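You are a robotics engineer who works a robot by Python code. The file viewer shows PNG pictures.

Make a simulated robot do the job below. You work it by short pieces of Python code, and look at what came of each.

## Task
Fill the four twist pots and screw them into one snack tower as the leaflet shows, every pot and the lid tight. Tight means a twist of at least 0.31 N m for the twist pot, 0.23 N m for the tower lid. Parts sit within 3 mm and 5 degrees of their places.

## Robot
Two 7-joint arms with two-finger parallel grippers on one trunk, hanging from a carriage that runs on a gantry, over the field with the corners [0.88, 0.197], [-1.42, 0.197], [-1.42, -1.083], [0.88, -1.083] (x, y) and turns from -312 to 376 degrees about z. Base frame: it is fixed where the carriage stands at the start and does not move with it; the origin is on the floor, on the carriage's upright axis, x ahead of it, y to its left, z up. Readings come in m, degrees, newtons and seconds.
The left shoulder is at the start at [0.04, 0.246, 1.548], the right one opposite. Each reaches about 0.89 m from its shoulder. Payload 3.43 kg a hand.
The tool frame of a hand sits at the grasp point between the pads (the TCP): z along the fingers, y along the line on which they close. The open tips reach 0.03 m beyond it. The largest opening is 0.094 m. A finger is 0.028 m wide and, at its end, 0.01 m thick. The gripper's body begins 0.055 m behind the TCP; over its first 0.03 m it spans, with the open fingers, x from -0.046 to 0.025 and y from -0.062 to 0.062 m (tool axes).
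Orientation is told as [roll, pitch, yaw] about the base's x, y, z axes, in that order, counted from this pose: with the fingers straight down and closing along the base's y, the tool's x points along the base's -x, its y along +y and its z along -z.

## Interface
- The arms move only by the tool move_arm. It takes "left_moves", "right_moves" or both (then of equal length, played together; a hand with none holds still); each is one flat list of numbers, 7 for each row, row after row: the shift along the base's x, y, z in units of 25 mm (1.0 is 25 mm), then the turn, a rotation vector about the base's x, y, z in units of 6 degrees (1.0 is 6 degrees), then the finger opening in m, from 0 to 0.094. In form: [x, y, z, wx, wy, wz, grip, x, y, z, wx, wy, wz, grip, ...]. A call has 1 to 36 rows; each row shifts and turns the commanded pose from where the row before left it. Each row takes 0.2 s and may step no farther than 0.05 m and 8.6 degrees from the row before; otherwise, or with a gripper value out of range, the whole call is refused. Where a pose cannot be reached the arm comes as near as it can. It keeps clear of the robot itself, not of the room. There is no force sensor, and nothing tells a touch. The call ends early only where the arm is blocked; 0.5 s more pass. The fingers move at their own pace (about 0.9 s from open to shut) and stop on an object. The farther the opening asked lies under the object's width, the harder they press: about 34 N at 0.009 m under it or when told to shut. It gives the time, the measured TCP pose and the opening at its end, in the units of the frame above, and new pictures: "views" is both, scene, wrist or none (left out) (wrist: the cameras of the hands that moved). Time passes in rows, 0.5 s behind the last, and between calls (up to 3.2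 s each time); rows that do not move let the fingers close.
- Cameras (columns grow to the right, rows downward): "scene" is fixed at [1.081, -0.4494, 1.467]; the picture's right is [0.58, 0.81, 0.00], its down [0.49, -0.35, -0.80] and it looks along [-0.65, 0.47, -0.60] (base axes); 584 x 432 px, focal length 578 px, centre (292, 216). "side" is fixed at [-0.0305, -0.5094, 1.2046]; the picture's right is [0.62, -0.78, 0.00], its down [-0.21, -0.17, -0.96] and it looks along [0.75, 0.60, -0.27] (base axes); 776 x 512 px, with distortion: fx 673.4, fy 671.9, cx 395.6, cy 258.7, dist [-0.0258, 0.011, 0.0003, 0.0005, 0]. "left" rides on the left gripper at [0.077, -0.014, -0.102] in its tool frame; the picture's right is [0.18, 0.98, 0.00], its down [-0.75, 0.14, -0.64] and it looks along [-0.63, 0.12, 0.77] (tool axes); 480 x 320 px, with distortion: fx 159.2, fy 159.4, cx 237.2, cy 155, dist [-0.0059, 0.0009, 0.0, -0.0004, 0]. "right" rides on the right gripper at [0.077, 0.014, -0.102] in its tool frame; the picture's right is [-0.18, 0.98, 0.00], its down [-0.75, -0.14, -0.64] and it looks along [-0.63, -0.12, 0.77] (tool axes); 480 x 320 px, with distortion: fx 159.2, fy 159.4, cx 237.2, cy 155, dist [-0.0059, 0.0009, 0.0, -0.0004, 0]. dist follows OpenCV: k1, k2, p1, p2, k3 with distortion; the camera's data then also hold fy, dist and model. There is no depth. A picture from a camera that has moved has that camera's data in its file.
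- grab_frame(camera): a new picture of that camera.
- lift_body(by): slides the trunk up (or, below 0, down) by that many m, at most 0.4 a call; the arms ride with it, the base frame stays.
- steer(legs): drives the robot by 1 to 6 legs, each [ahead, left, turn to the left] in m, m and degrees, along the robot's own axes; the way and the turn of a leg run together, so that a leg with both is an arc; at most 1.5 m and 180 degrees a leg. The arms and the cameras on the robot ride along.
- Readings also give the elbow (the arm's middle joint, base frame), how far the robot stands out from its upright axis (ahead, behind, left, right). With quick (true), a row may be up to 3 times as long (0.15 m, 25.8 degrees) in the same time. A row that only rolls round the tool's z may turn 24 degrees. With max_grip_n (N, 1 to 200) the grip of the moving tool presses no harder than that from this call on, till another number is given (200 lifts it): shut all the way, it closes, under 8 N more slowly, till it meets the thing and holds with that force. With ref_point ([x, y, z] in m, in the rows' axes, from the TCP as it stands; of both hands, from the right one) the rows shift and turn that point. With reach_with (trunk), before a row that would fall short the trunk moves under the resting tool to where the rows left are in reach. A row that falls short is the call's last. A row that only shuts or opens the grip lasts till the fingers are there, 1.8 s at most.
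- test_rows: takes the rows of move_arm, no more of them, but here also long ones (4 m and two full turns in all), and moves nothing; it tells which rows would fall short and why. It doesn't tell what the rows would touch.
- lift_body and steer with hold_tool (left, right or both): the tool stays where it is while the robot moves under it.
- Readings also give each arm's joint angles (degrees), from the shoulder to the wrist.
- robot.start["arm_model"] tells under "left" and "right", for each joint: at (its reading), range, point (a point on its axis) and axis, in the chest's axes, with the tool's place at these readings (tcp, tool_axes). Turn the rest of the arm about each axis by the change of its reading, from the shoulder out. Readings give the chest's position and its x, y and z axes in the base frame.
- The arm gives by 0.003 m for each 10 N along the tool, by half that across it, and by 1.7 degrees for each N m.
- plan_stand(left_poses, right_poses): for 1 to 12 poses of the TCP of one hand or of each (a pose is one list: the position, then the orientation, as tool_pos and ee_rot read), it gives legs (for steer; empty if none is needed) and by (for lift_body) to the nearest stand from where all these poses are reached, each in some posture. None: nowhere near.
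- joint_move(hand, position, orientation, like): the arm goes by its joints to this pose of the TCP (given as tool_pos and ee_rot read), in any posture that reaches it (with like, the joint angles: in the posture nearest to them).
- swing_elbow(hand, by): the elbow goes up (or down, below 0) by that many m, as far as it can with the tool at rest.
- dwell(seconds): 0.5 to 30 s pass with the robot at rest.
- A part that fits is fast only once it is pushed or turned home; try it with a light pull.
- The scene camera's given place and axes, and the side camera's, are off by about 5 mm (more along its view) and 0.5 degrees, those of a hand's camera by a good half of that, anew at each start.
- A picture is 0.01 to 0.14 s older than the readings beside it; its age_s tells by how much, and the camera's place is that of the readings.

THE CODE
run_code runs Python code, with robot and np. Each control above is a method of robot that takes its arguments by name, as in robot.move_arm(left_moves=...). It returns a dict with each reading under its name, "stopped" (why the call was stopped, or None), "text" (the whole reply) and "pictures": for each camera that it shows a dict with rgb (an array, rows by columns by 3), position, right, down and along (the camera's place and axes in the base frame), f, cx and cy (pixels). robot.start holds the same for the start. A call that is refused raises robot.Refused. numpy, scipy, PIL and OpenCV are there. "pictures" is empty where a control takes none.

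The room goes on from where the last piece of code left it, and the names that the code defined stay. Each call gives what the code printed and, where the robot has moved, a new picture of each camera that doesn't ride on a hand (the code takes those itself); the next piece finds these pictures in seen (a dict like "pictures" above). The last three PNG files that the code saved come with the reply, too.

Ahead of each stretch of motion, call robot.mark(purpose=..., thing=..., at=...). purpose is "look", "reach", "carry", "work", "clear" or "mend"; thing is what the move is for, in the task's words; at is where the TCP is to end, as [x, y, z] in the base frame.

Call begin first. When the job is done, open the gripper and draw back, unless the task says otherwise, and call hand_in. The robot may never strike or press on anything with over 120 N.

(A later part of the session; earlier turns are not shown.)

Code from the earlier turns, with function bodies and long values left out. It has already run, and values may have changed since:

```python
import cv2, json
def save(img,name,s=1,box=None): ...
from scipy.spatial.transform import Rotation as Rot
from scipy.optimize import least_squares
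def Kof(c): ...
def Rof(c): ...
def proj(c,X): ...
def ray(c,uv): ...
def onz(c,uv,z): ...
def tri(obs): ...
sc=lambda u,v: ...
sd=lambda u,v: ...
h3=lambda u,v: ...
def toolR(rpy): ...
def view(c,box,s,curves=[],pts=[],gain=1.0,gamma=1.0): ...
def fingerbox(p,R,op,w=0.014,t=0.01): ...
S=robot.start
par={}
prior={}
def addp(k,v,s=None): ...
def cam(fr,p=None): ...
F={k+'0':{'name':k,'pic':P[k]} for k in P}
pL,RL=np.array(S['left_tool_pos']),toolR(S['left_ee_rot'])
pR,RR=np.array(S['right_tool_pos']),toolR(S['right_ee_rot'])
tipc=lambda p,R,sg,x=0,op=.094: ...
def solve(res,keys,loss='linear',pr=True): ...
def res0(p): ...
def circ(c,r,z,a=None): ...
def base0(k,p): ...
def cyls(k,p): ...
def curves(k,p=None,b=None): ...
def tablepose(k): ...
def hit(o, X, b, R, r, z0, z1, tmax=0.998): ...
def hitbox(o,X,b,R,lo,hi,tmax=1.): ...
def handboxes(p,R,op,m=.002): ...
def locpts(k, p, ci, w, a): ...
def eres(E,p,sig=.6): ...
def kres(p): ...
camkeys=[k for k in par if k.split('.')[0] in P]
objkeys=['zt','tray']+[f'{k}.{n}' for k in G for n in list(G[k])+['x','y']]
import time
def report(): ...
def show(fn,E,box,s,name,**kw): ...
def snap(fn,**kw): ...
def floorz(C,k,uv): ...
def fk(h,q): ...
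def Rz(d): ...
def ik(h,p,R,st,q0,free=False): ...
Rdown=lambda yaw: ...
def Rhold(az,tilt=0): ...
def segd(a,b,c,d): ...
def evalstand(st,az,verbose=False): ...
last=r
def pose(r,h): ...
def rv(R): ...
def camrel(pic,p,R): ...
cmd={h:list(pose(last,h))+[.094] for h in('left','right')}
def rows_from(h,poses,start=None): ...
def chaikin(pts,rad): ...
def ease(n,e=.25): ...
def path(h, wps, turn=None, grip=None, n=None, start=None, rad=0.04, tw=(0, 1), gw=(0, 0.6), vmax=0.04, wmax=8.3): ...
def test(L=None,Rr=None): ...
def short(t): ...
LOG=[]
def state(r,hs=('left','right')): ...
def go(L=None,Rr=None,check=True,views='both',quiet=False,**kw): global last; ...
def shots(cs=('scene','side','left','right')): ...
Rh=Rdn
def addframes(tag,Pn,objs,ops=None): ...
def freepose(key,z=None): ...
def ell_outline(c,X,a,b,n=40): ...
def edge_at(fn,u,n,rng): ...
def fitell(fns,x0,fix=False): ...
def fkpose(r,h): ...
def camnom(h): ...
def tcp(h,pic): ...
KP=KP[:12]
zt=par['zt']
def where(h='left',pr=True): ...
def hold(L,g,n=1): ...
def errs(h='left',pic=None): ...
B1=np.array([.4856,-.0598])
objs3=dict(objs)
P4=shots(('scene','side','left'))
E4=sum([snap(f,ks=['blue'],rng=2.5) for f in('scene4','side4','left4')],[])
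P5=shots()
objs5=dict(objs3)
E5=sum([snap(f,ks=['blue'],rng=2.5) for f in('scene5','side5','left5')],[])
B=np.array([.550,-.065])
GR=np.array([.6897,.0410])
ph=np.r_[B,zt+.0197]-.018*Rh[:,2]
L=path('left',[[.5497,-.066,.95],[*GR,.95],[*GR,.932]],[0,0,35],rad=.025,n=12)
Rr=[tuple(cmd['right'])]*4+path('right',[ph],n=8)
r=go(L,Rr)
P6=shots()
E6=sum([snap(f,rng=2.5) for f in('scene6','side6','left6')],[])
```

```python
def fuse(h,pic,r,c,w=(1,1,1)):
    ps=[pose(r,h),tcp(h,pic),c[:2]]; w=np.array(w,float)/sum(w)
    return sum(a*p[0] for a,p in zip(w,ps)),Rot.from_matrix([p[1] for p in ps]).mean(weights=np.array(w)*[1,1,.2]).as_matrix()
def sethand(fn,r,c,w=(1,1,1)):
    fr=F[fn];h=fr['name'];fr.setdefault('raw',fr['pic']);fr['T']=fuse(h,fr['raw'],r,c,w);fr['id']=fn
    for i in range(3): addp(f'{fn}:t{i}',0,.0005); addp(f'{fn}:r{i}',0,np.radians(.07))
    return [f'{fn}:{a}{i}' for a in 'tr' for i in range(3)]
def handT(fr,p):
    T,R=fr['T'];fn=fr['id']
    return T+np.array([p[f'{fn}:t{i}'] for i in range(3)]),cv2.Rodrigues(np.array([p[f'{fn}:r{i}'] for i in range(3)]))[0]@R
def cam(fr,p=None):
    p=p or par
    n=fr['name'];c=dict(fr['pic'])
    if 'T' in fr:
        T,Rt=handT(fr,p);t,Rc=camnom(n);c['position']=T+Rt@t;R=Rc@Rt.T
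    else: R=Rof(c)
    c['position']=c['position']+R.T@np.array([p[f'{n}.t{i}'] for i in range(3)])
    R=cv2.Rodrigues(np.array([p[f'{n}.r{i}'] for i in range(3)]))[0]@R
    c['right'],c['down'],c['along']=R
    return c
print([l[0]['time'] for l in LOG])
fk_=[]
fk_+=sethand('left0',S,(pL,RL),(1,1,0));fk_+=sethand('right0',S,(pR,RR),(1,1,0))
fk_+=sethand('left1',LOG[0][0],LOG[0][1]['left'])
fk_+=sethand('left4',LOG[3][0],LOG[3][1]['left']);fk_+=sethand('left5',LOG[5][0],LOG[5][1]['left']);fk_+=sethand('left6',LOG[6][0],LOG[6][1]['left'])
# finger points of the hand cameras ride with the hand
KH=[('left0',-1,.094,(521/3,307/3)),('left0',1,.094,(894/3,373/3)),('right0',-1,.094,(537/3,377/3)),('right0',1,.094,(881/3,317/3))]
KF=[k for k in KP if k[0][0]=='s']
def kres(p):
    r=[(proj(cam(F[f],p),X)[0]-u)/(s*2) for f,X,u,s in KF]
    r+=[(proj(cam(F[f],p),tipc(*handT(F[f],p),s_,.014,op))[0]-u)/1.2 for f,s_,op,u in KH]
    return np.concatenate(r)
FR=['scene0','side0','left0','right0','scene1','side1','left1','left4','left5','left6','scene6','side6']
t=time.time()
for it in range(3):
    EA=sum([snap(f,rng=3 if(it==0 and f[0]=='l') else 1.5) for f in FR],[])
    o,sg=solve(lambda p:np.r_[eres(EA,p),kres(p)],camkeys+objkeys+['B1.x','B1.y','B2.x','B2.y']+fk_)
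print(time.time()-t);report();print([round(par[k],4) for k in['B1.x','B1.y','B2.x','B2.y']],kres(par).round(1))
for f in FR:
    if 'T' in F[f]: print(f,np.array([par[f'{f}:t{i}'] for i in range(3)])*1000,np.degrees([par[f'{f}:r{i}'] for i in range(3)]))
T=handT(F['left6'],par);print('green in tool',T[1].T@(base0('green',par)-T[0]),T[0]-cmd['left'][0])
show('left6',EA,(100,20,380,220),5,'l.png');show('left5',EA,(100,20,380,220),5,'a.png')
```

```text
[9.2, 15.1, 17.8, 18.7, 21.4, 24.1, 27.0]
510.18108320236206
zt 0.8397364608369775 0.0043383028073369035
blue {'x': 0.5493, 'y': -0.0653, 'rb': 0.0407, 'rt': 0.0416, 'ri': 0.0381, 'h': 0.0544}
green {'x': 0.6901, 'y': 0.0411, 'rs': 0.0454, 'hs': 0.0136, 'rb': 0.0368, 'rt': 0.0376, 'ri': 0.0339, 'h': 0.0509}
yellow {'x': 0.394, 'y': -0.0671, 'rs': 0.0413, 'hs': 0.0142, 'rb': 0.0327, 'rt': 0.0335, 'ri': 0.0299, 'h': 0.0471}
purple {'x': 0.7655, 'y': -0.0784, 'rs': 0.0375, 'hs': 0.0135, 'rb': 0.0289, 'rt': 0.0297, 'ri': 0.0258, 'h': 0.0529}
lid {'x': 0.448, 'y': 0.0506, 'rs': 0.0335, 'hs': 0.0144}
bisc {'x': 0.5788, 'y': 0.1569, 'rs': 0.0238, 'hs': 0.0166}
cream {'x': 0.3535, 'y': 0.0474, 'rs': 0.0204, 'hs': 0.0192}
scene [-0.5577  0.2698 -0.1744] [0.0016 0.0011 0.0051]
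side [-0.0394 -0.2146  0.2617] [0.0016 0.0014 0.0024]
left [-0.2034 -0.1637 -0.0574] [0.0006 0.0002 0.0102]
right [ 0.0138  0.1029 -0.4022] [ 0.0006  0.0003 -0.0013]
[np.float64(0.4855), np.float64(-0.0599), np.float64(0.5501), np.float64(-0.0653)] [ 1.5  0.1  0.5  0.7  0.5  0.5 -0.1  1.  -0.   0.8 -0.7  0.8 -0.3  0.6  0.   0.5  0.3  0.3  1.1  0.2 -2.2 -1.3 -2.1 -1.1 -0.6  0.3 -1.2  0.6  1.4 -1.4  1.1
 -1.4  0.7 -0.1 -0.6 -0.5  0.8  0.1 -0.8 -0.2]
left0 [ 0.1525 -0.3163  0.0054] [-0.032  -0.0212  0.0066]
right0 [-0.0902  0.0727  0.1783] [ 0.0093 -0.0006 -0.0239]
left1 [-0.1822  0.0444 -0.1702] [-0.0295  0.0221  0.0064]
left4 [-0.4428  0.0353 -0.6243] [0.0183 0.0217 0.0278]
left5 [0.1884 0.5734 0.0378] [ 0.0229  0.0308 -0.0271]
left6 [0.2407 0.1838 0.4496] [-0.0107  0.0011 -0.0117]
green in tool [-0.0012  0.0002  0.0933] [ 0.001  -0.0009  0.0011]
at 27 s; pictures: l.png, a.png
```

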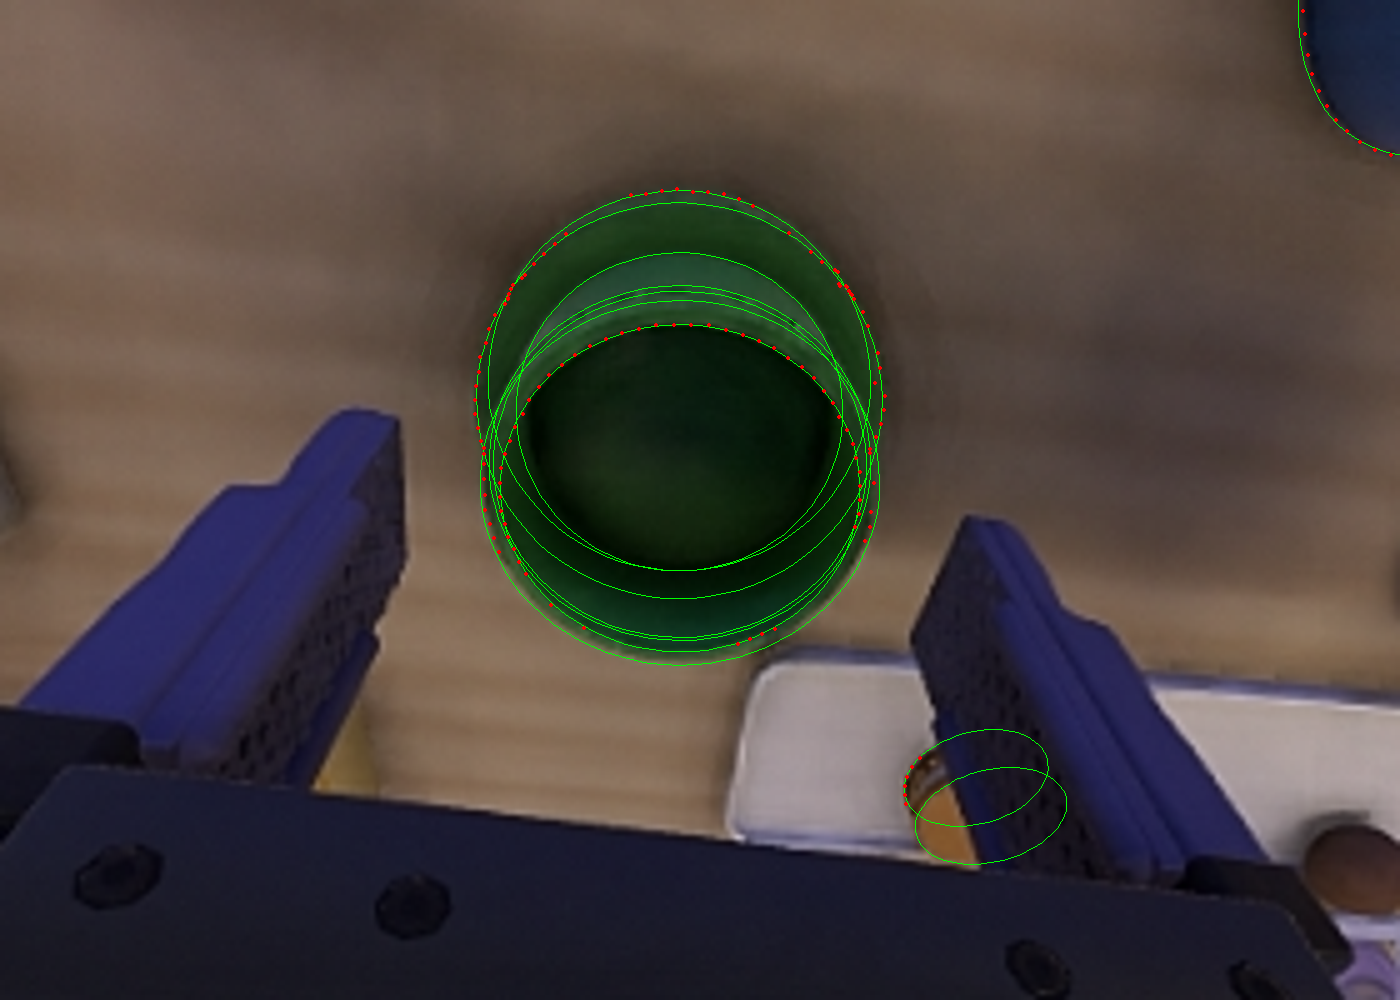

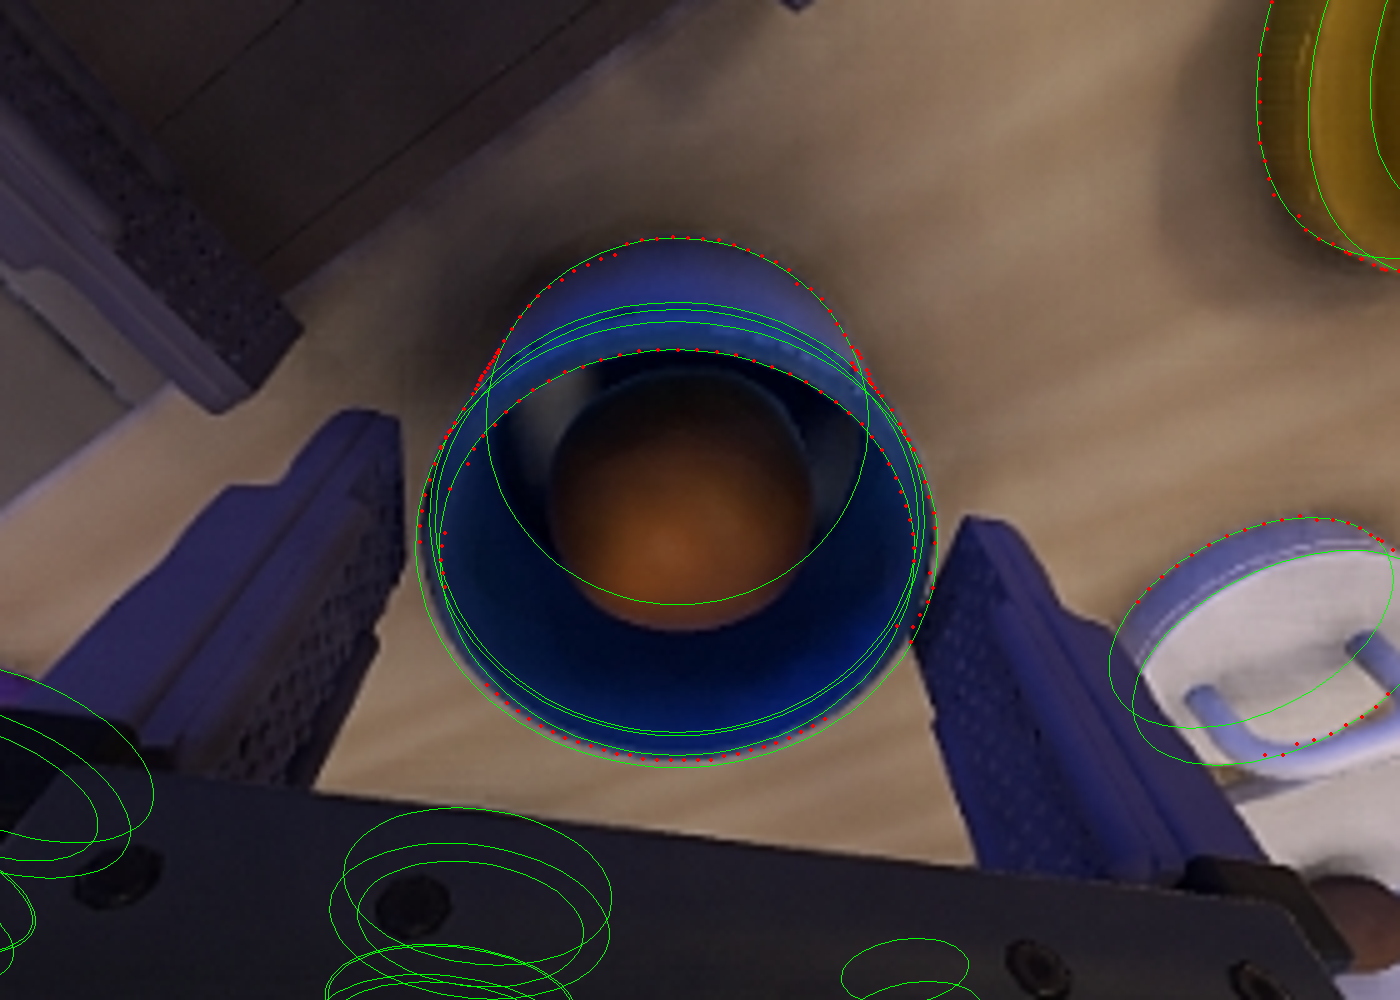

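```python
robot.mark(purpose='reach',thing='green twist pot, and blue twist pot to hold it',at=[.6897,.0416,.8895])
L=hold(hold(path('left',[[.6897,.0416,.8895]],n=4),.094),0.0)
Rr=[tuple(cmd['right'])]*2+[(cmd['right'][0],cmd['right'][1],0.0)]
r=go(L,Rr,max_grip_n=24); errs('left');errs('right')
P7=shots()
def newframes(tag,objs,Pn=None,cs=('scene','side','left')):
    Pn=Pn or shots(cs); addframes(tag,Pn,objs)
    if 'left' in Pn: sethand('left'+tag,last,cmd['left'])
    return Pn
addp('B3.x',par['B2.x']);addp('B3.y',par['B2.y']);addp('G1.x',.6901);addp('G1.y',.0411)
objs7={'blue':freepose('B3'),'green':freepose('G1')}
newframes('7',objs7,P7)
def quick(fns,ks,keys,n=3,rng=2.5):
    for it in range(n):
        E=sum([snap(f,ks=ks,rng=rng if it<n-1 else 1.5) for f in fns],[])
        x0=np.array([par[k] for k in keys])
        def fn(x):
            p=dict(par);p.update(zip(keys,x))
            return np.r_[eres(E,p),[(p[k]-prior[k][0])/prior[k][1] for k in keys if k in prior]]
        o=least_squares(fn,x0,x_scale=1e-3,max_nfev=12);par.update(zip(keys,o.x))
    print({k:round(float(par[k]),4) for k in keys}); return E
t=time.time()
E7=quick(['scene7','side7'],None,['B3.x','B3.y','G1.x','G1.y'])
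E7+=quick(['left7'],['green'],[f'left7:t{i}' for i in range(3)])
T=handT(F['left7'],par);print('green in tool',T[1].T@(freepose('G1')(par)[0]-T[0]),T[0]-cmd['left'][0],time.time()-t)
show('left7',E7,(100,20,380,220),5,'l.png');show('side7',E7,(320,250,520,450),5,'a.png')
```

```text
t 29.6 stopped None chest [0.2895, -0.1411, 1.5032]
left pos [0.6896 0.0407 0.8886] err mm [-0.1 -0.9 -0.9] rot err [-0.07  0.31 -0.1 ] open 0.0743 q [-2.7, 1.4, -9.4, 84.4, -7.1, -81.8, 101.5]
right pos [ 0.5511 -0.0873  0.8619] err mm [ 1.1 -4.4  0.5] rot err [-0.1   0.13 -0.01] open 0.0809 q [19.8, 1.7, -62.7, 20.3, -53.9, 53.0, -29.4]
left
   read/cam/fk - cmd
   [-0.1  -0.9  -0.9  -0.07  0.31 -0.1 ]
   [-0.26 -1.9  -2.12 -0.2   0.37  0.  ]
   [-0.33 -0.02 -0.43 -0.01  0.36 -0.07]
right
   read/cam/fk - cmd
   [ 1.1  -4.37  0.47 -0.1   0.13 -0.01]
   [ 1.39 -4.05  0.66 -0.21  0.2   0.02]
   [ 0.83 -2.9   0.62 -0.21  0.16 -0.02]
{'B3.x': 0.5508, 'B3.y': -0.0655, 'G1.x': 0.6899, 'G1.y': 0.041}
{'left7:t0': 0.0003, 'left7:t1': -0.0002, 'left7:t2': 0.0001}
green in tool [-0.0006 -0.0003  0.0488] [ 0.0002 -0.0011 -0.0009] 1.548194169998169
at 30 s; pictures: scene, side, l.png, a.png
```

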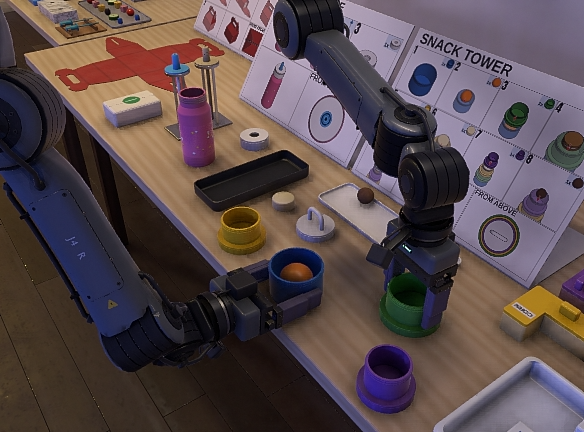

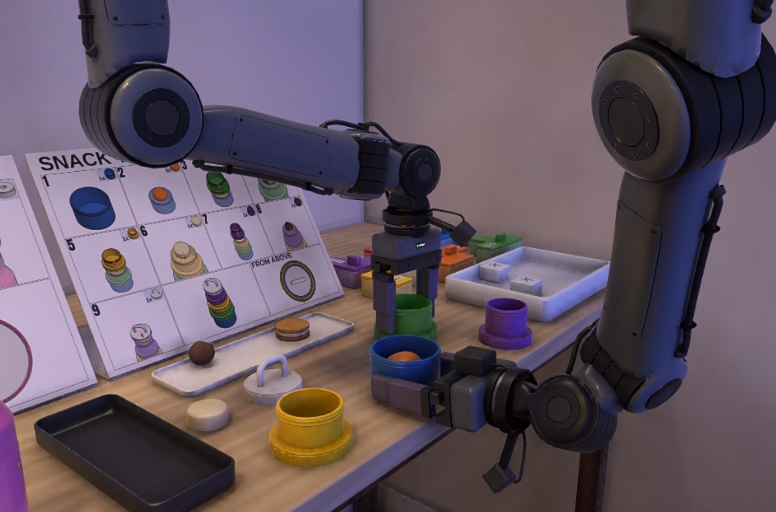

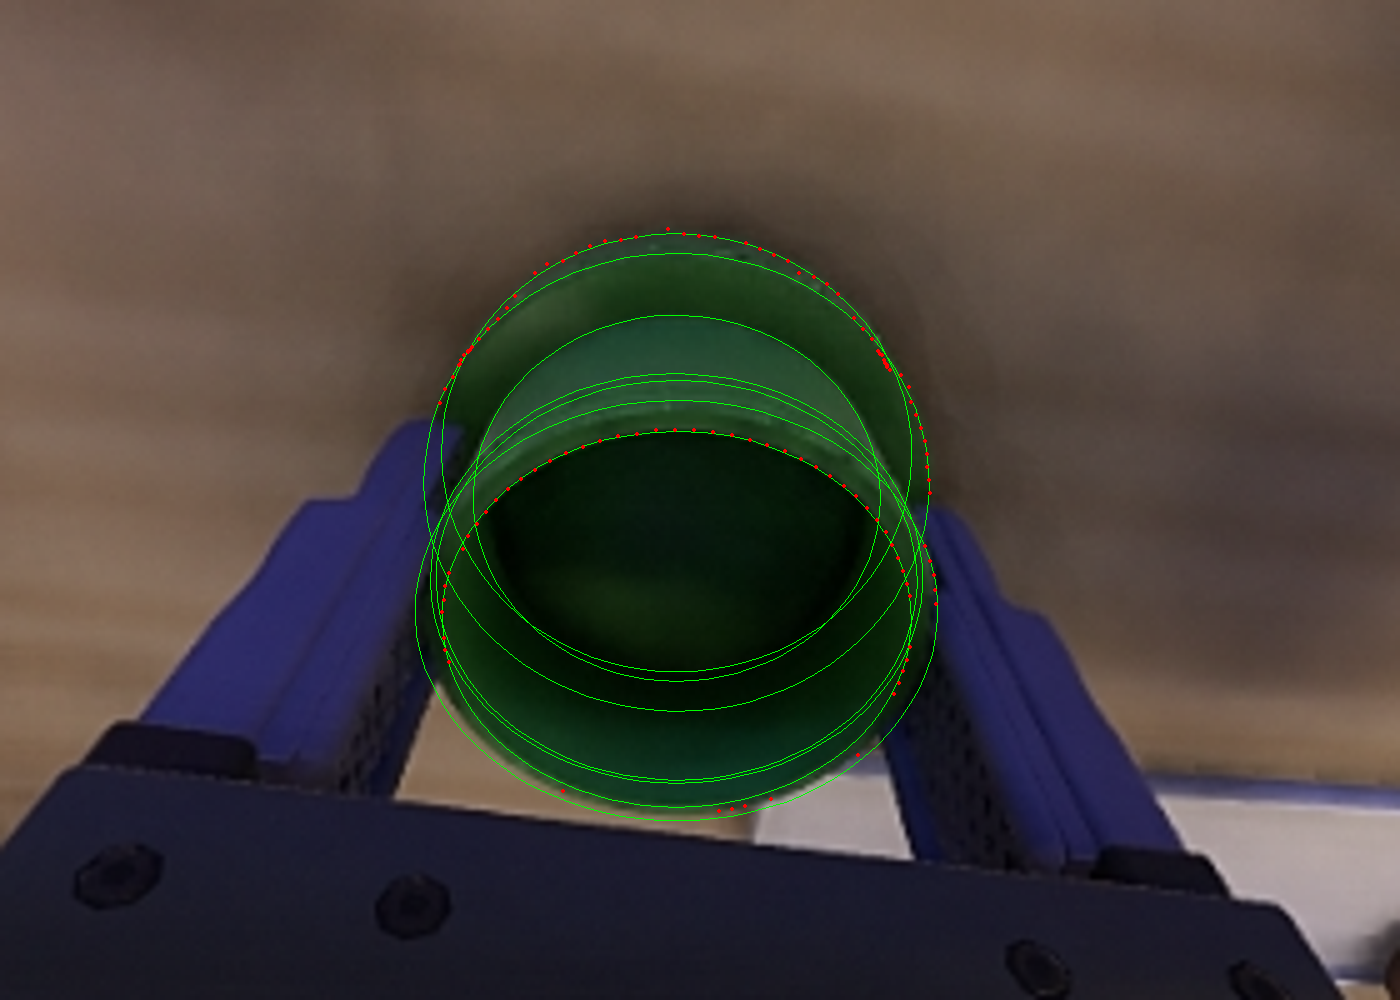

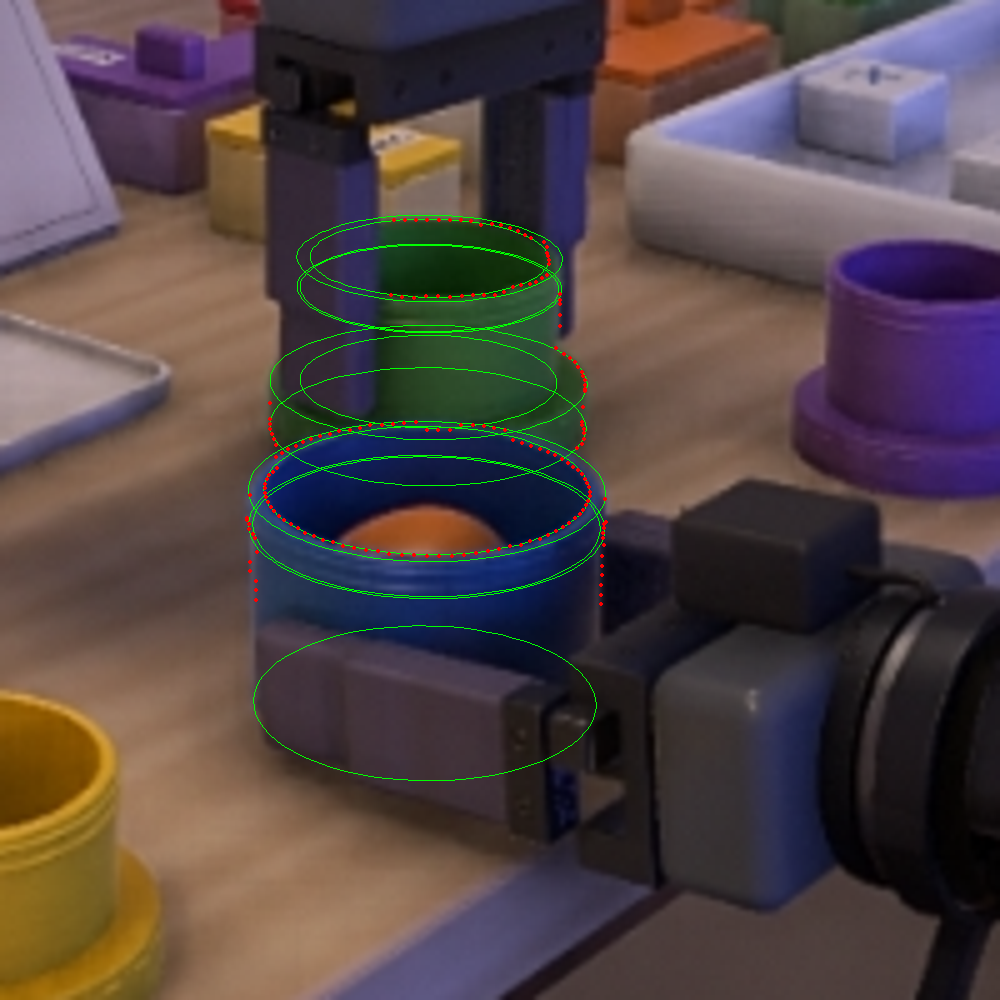

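```python
def yawof(R): return np.degrees(np.arctan2(-R[1,0],-R[0,0]))
def turnrows(start,deg,step=20,dz=0,axis=None,g=None):
    p,R,g0=start;n=int(np.ceil(abs(deg)/step-1e-9));out=[];axis=p if axis is None else np.r_[axis[:2],p[2]]
    for i in range(1,n+1):
        Q=Rz(deg*i/n);out.append((axis+Q@(p-axis)+[0,0,dz*i/n],Q@R,g0 if g is None else g))
    return out
B=np.array([.5508,-.0655])
for dy in(20,25,30,35,40):
    L=path('left',[[.6897,.0416,.975],[*B,.975],[*B,.951]],[0,0,dy],rad=.03,n=11)
    L2=path('left',[[*B,.936]],start=L[-1],n=1);L3=turnrows(L2[-1],-400,20)
    print(dy,short(test(L+L2+L3)))
```

```text
20 left hand would fall short: row 32 (row 32: joint 5, 7 at its end (1 is at the shoulder); short by 0.002 m and 10.0 degrees; another posture of the arm reaches the last pose
25 left hand would fall short: row 32 (row 32: joint 5, 7 at its end (1 is at the shoulder); short by 0.002 m and 3.0 degrees; another posture of the arm reaches the last pose
30 every row is in reach
35 every row is in reach
40 every row is in reach
at 30 s; pictures: scene, side
```

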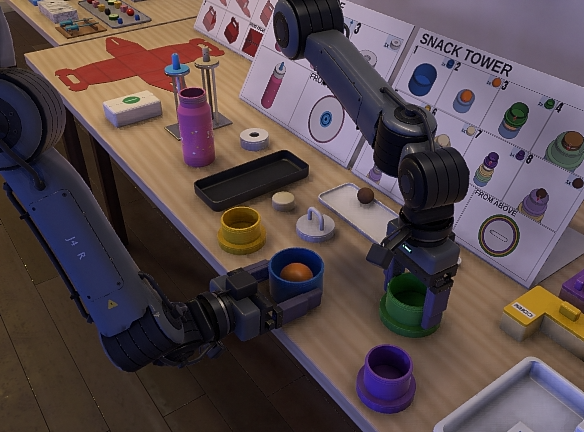

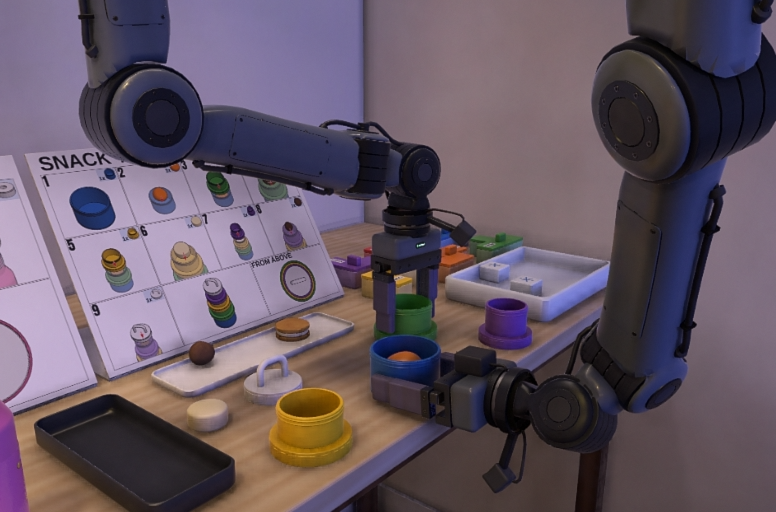

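```python
robot.mark(purpose='carry',thing='green twist pot',at=[.5508,-.0655,.949])
tgt=B+[.0002,.0003]
L=path('left',[[.6897,.0416,.975],[*tgt,.975],[*tgt,.949]],[0,0,25],rad=.03,n=12)
r=go(L); errs('left');errs('right')
def tiltpose(key): return lambda p:(np.array([p[key+'.x'],p[key+'.y'],p[key+'.z']]),cv2.Rodrigues(np.array([p[key+'.a'],p[key+'.b'],0.]))[0])
def addtilt(key,X,s=.3):
    for n,v in zip('xyz',X): par[f'{key}.{n}']=float(v)
    addp(key+'.a',0,np.radians(s));addp(key+'.b',0,np.radians(s)); return [f'{key}.{n}' for n in 'xyzab']
ks=addtilt('G2',[*B,.8995])
objs8={'blue':freepose('B3'),'green':tiltpose('G2')};P8=newframes('8',objs8)
E8=quick(['scene8','side8'],None,ks+['B3.x','B3.y'])
E8+=quick(['left8'],None,[f'left8:t{i}' for i in range(3)])
T=handT(F['left8'],par);print('green in tool',T[1].T@(tiltpose('G2')(par)[0]-T[0]),T[0]-cmd['left'][0])
show('left8',E8,(100,20,380,220),5,'l.png');show('side8',E8,(340,260,480,410),7,'a.png');show('scene8',E8,(240,200,350,330),8,'b.png')
```

```text
t 32.5 stopped None chest [0.2895, -0.141, 1.5032]
left pos [ 0.5499 -0.0669  0.9482] err mm [-1.1 -1.7 -0.8] rot err [ 0.03 -0.09 -0.  ] open 0.0742 q [-14.7, 12.2, -39.3, 108.6, 12.3, -89.5, 138.6]
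right pos [ 0.5511 -0.0872  0.8619] err mm [ 1.1 -4.3  0.5] rot err [-0.1   0.13 -0.01] open 0.0809 q [19.8, 1.6, -62.7, 20.3, -53.9, 53.0, -29.4]
left
   read/cam/fk - cmd
   [-1.1  -1.7  -0.8   0.03 -0.09 -0.  ]
   [-0.1  -1.59 -1.36 -0.1  -0.06  0.08]
   [-0.47 -0.41 -0.15 -0.07 -0.04 -0.05]
right
   read/cam/fk - cmd
   [ 1.1  -4.27  0.47 -0.1   0.13 -0.01]
   [ 1.4  -3.95  0.66 -0.21  0.19  0.02]
   [ 0.65 -1.56  1.12 -0.11  0.16  0.01]
{'G2.x': 0.5508, 'G2.y': -0.0652, 'G2.z': 0.8991, 'G2.a': 0.0042, 'G2.b': -0.002, 'B3.x': 0.5508, 'B3.y': -0.066}
{'left8:t0': 0.0004, 'left8:t1': 0.0005, 'left8:t2': -0.0004}
green in tool [-0.0006 -0.      0.0488] [-0.     -0.0006 -0.0011]
at 32 s; pictures: scene, side, l.png, a.png, b.png
```

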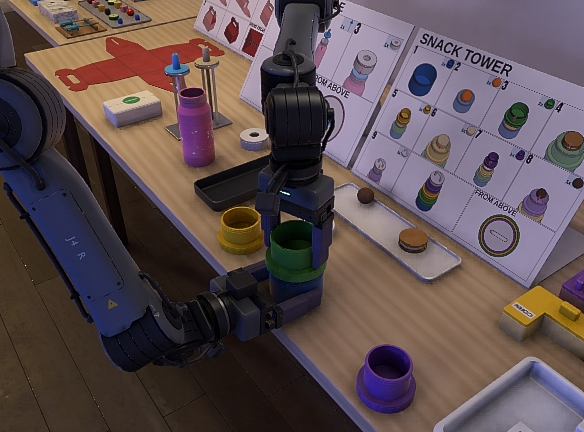

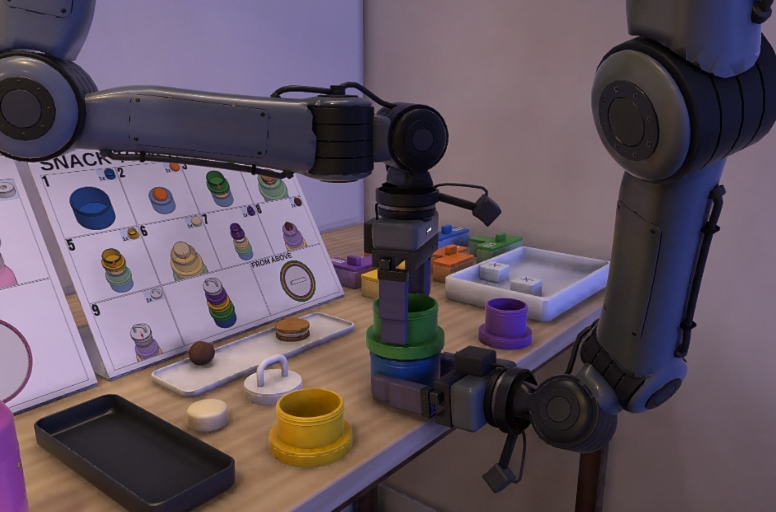

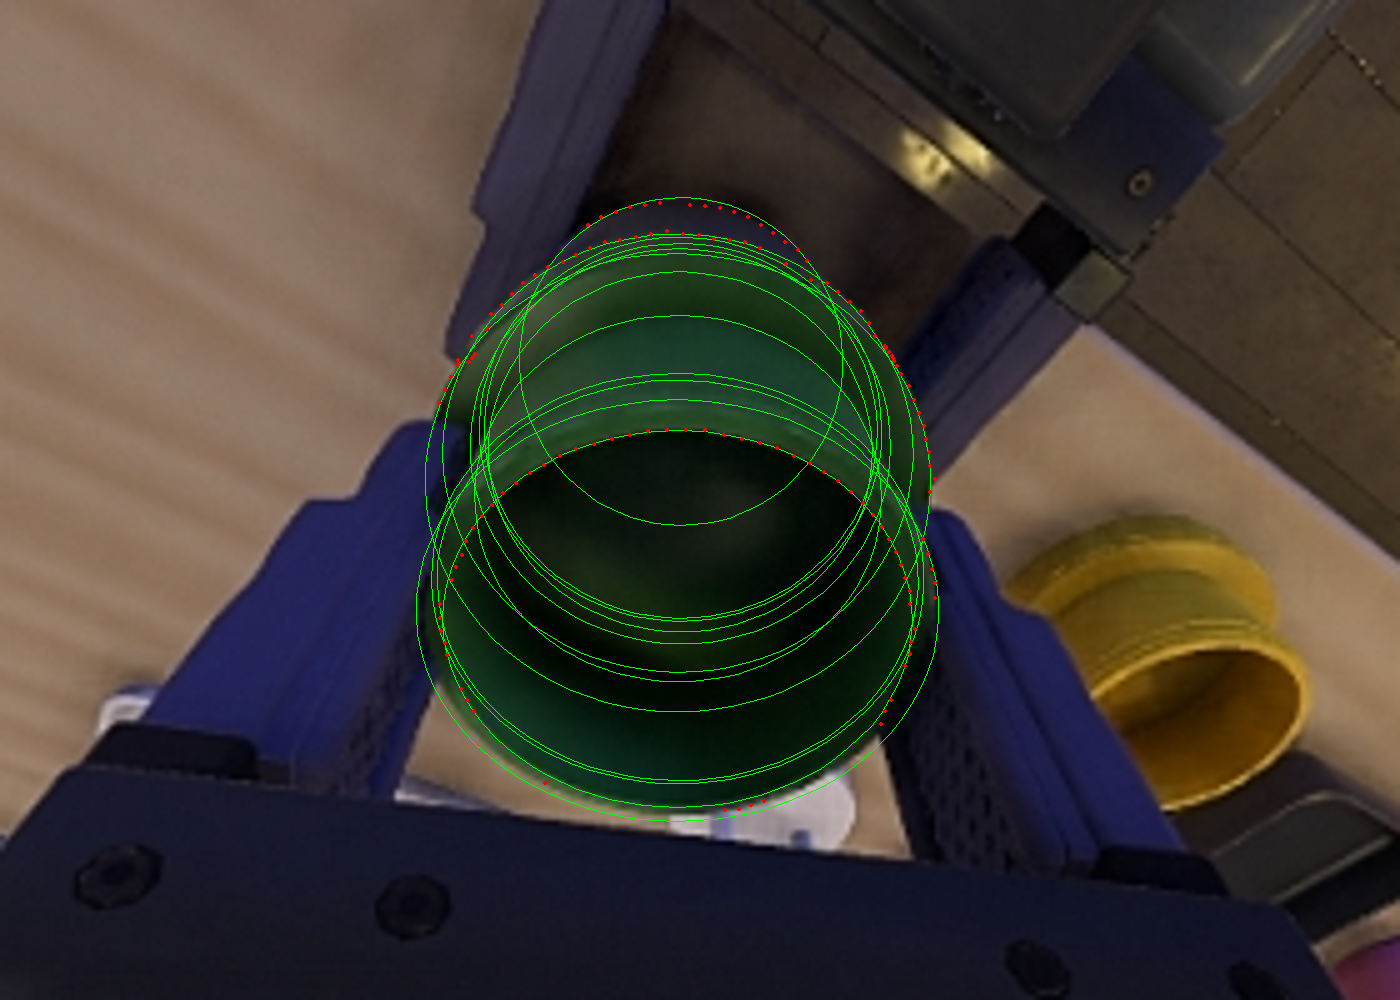

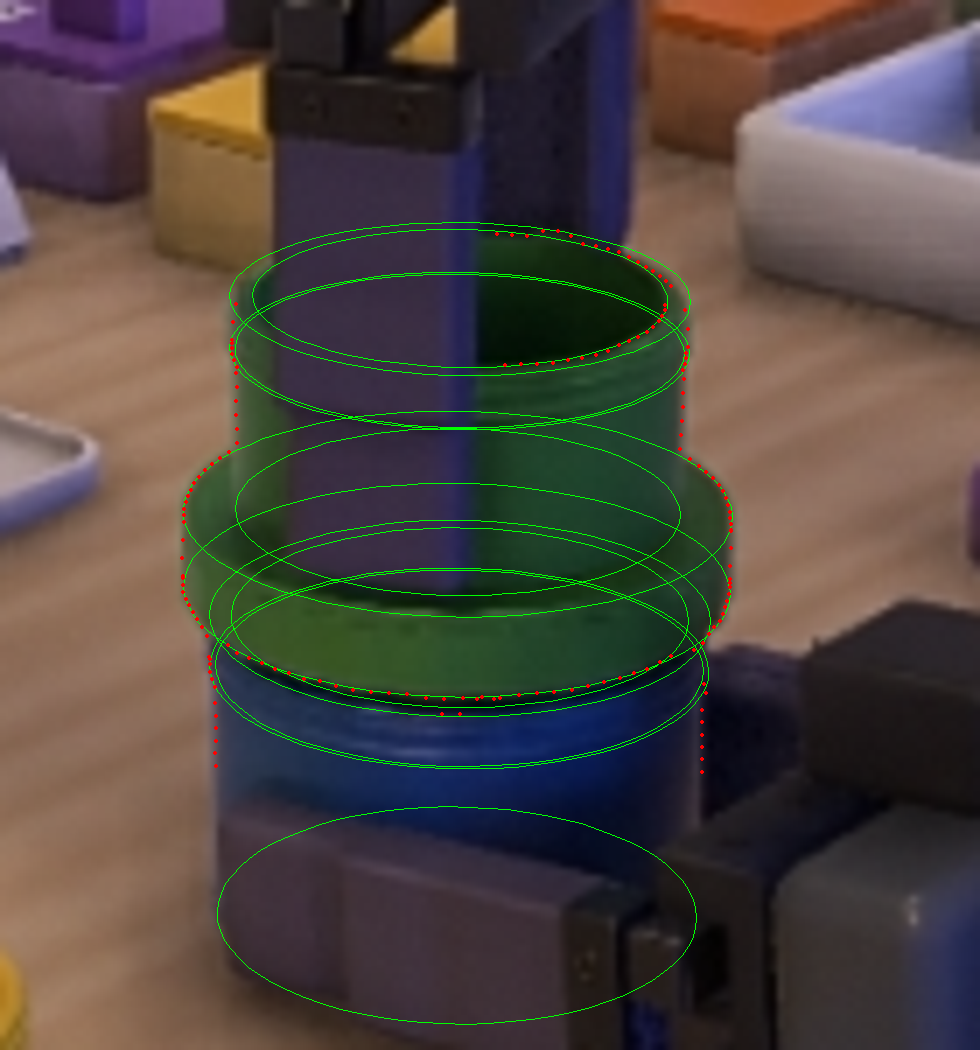

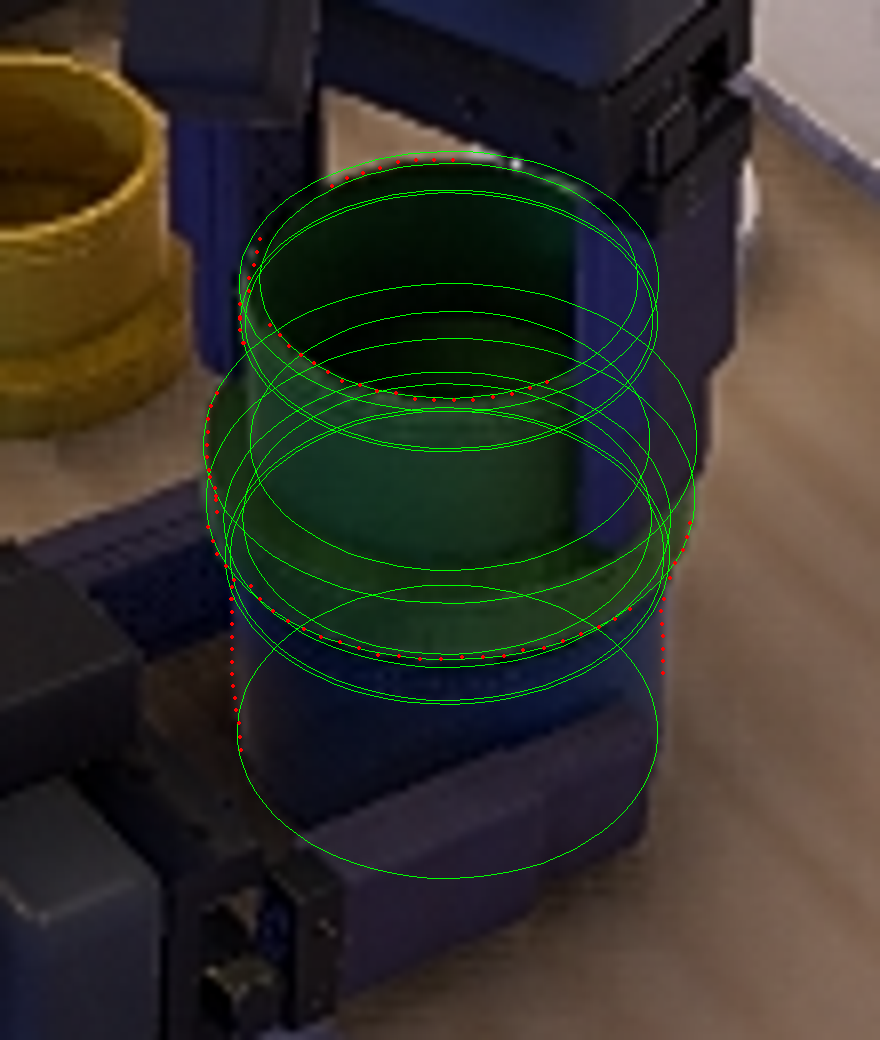

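```python
robot.mark(purpose='carry',thing='green twist pot',at=[.5508,-.0655,.936])
p0=cmd['left'][0]
L=path('left',[p0+[.0002,-.0005,-.003]],[0,0,21],n=3)
L+=path('left',[p0+[.0002,-.0005,-.013]],start=L[-1],n=4)
r=go(L); errs('left');errs('right')
def measure(tag,below,top,z0,cs=('scene','side','left'),pics=True,box=(340,240,480,410)):
    key='M'+tag; ks=addtilt(key,[*B,z0]); o=dict(below);o[top]=tiltpose(key); newframes(tag,o,cs=cs)
    E=quick(['scene'+tag,'side'+tag],[top],ks)
    E+=quick(['left'+tag],[top],[f'left{tag}:t{i}' for i in range(3)])
    T=handT(F['left'+tag],par);X=tiltpose(key)(par)[0]
    print('in tool',T[1].T@(X-T[0]),'hand-cmd',T[0]-cmd['left'][0],'base-cmd',X-cmd['left'][0])
    if pics: show('side'+tag,E,box,6,'a.png'); view(cam(F['left'+tag]),(120,30,360,200),5,gamma=.6).save('l.png')
    return X
X=measure('9',{'blue':freepose('B3')},'green',.888)
```

```text
t 34.1 stopped None chest [0.2895, -0.1411, 1.5033]
left pos [ 0.5516 -0.0667  0.9368] err mm [ 0.4 -1.   0.8] rot err [-0.21  0.09 -0.3 ] open 0.0743 q [-14.3, 11.4, -41.0, 106.0, 22.3, -87.6, 150.9]
right pos [ 0.5511 -0.0873  0.8619] err mm [ 1.1 -4.4  0.5] rot err [-0.2   0.2  -0.01] open 0.0809 q [19.8, 1.7, -62.5, 20.4, -54.0, 52.8, -29.4]
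left
   read/cam/fk - cmd
   [ 0.4  -1.    0.8  -0.21  0.09 -0.3 ]
   [-0.8  -1.09 -0.02 -0.17 -0.07 -0.17]
   [-0.63  0.22  0.44 -0.09  0.04 -0.19]
right
   read/cam/fk - cmd
   [ 1.1  -4.37  0.47 -0.2   0.2  -0.01]
   [ 1.48 -4.07  0.71 -0.29  0.27  0.02]
   [ 1.31 -2.39  1.15 -0.2   0.2  -0.04]
{'M9.x': 0.5509, 'M9.y': -0.0659, 'M9.z': 0.8871, 'M9.a': 0.0063, 'M9.b': 0.0003}
{'left9:t0': 0.0001, 'left9:t1': 0.0, 'left9:t2': -0.0001}
in tool [-0.0006 -0.0001  0.049 ] hand-cmd [-0.     -0.0007  0.0001] base-cmd [-0.0003 -0.0002 -0.0489]
at 34 s; pictures: scene, side, a.png, l.png
```

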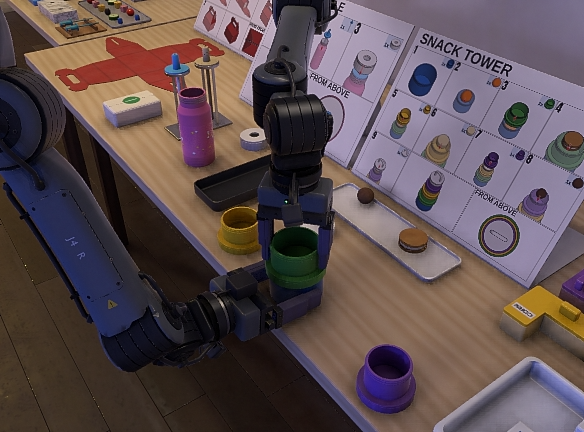

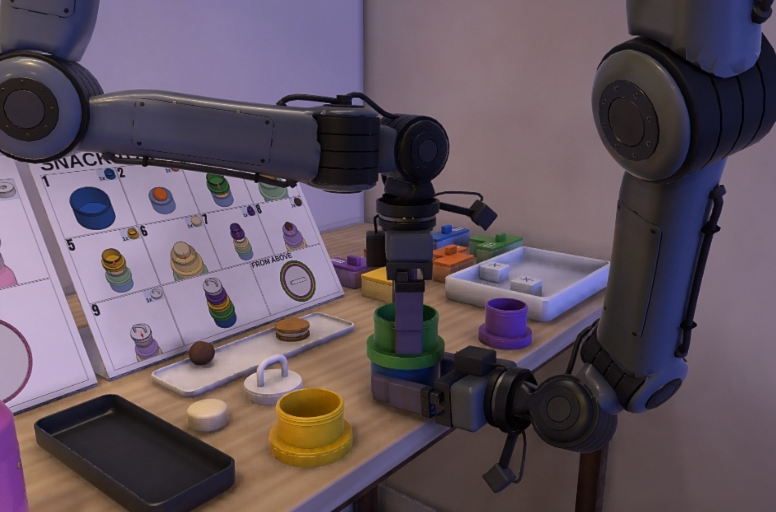

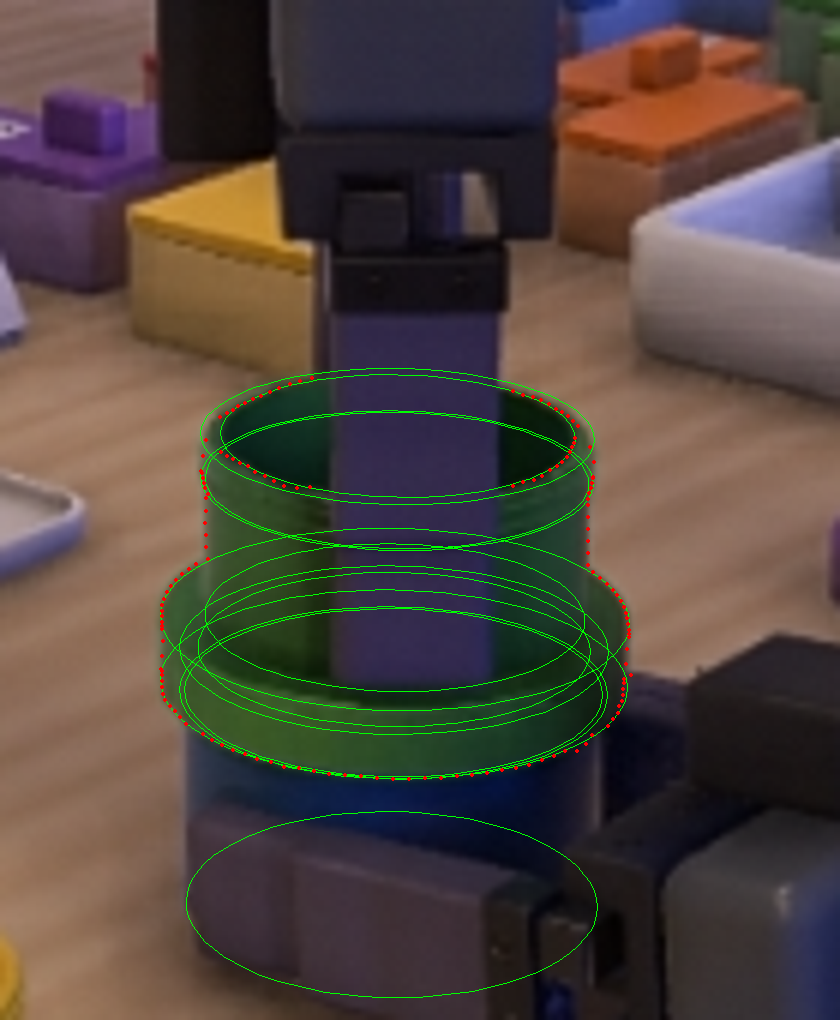

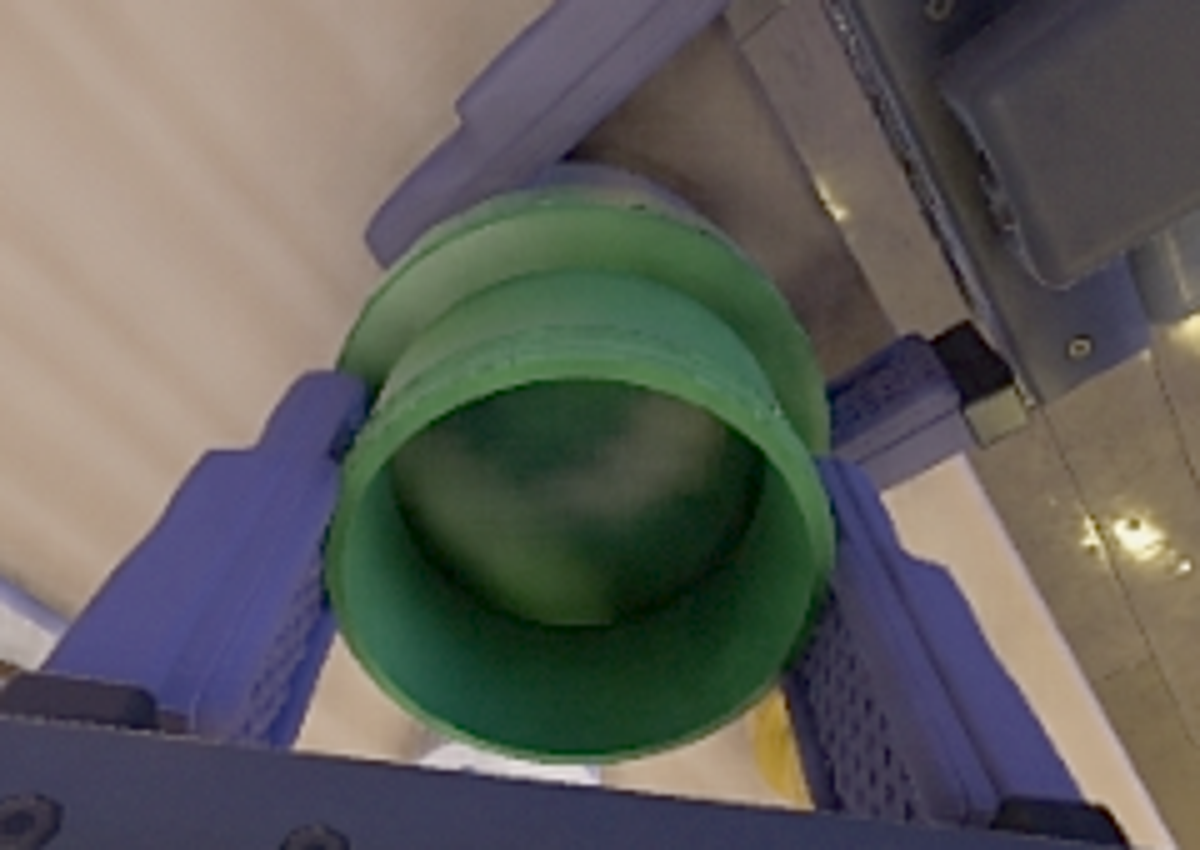

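```python
def twist():
    a=[];
    for h in('left','right'):
        pic=robot.grab_frame(camera=h)['pictures'][h]
        a.append([rv(R@cmd[h][1].T)[2] for p,R in(pose(last,h),tcp(h,pic),fkpose(last,h))])
    a=np.array(a);print('yaw lag left',a[0].round(2),'mean',a[0].mean().round(2),' right',a[1].round(3),'q7',last['left_joint angles'][6],'open',last['left_opening'],last['right_opening']);return a
twist()
robot.mark(purpose='work',thing='green twist pot',at=[.5508,-.0655,.933])
AX=np.array([.5510,-.0652])
try:
    r=go(turnrows(cmd['left'],-240,15,dz=-.0028,axis=AX),max_grip_n=10)
except robot.Refused as e:
    print('refused',e)
    r=go(turnrows(cmd['left'],-240,8.58,dz=-.0028,axis=AX),max_grip_n=10)
twist();errs()
X=measure('10',{'blue':freepose('B3')},'green',.885)
```

```text
yaw lag left [-0.3  -0.17 -0.19] mean -0.22  right [-0.009  0.02  -0.035] q7 150.9 open 0.0743 0.0809
t 37.7 stopped None chest [0.2904, -0.1412, 1.5017]
left pos [ 0.5516 -0.0658  0.933 ] err mm [ 0.3 -1.  -0.2] rot err [-0.22 -0.03  0.  ] open 0.0743 q [-8.2, 7.6, -25.4, 99.7, -72.8, -86.4, -9.8]
right pos [ 0.5512 -0.087   0.8619] err mm [ 1.2 -4.1  0.5] rot err [-0.2   0.21 -0.11] open 0.0809 q [19.6, 1.7, -61.7, 20.6, -54.6, 52.1, -30.0]
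yaw lag left [ 0.   -0.05  0.08] mean 0.01  right [-0.109 -0.126 -0.051] q7 -9.8 open 0.0743 0.0809
left
   read/cam/fk - cmd
   [ 0.27 -1.02 -0.2  -0.22 -0.03  0.  ]
   [-1.06 -0.81 -0.57 -0.09  0.05 -0.05]
   [ 1.15  0.13 -0.29 -0.18 -0.02  0.08]
{'M10.x': 0.5512, 'M10.y': -0.0655, 'M10.z': 0.8836, 'M10.a': 0.0032, 'M10.b': -0.0004}
{'left10:t0': -0.0001, 'left10:t1': -0.0, 'left10:t2': -0.0001}
in tool [0.0001 0.0002 0.0493] hand-cmd [-0.0003 -0.0007 -0.0004] base-cmd [-0.0001 -0.0007 -0.0496]
at 38 s; pictures: scene, side, a.png, l.png
```

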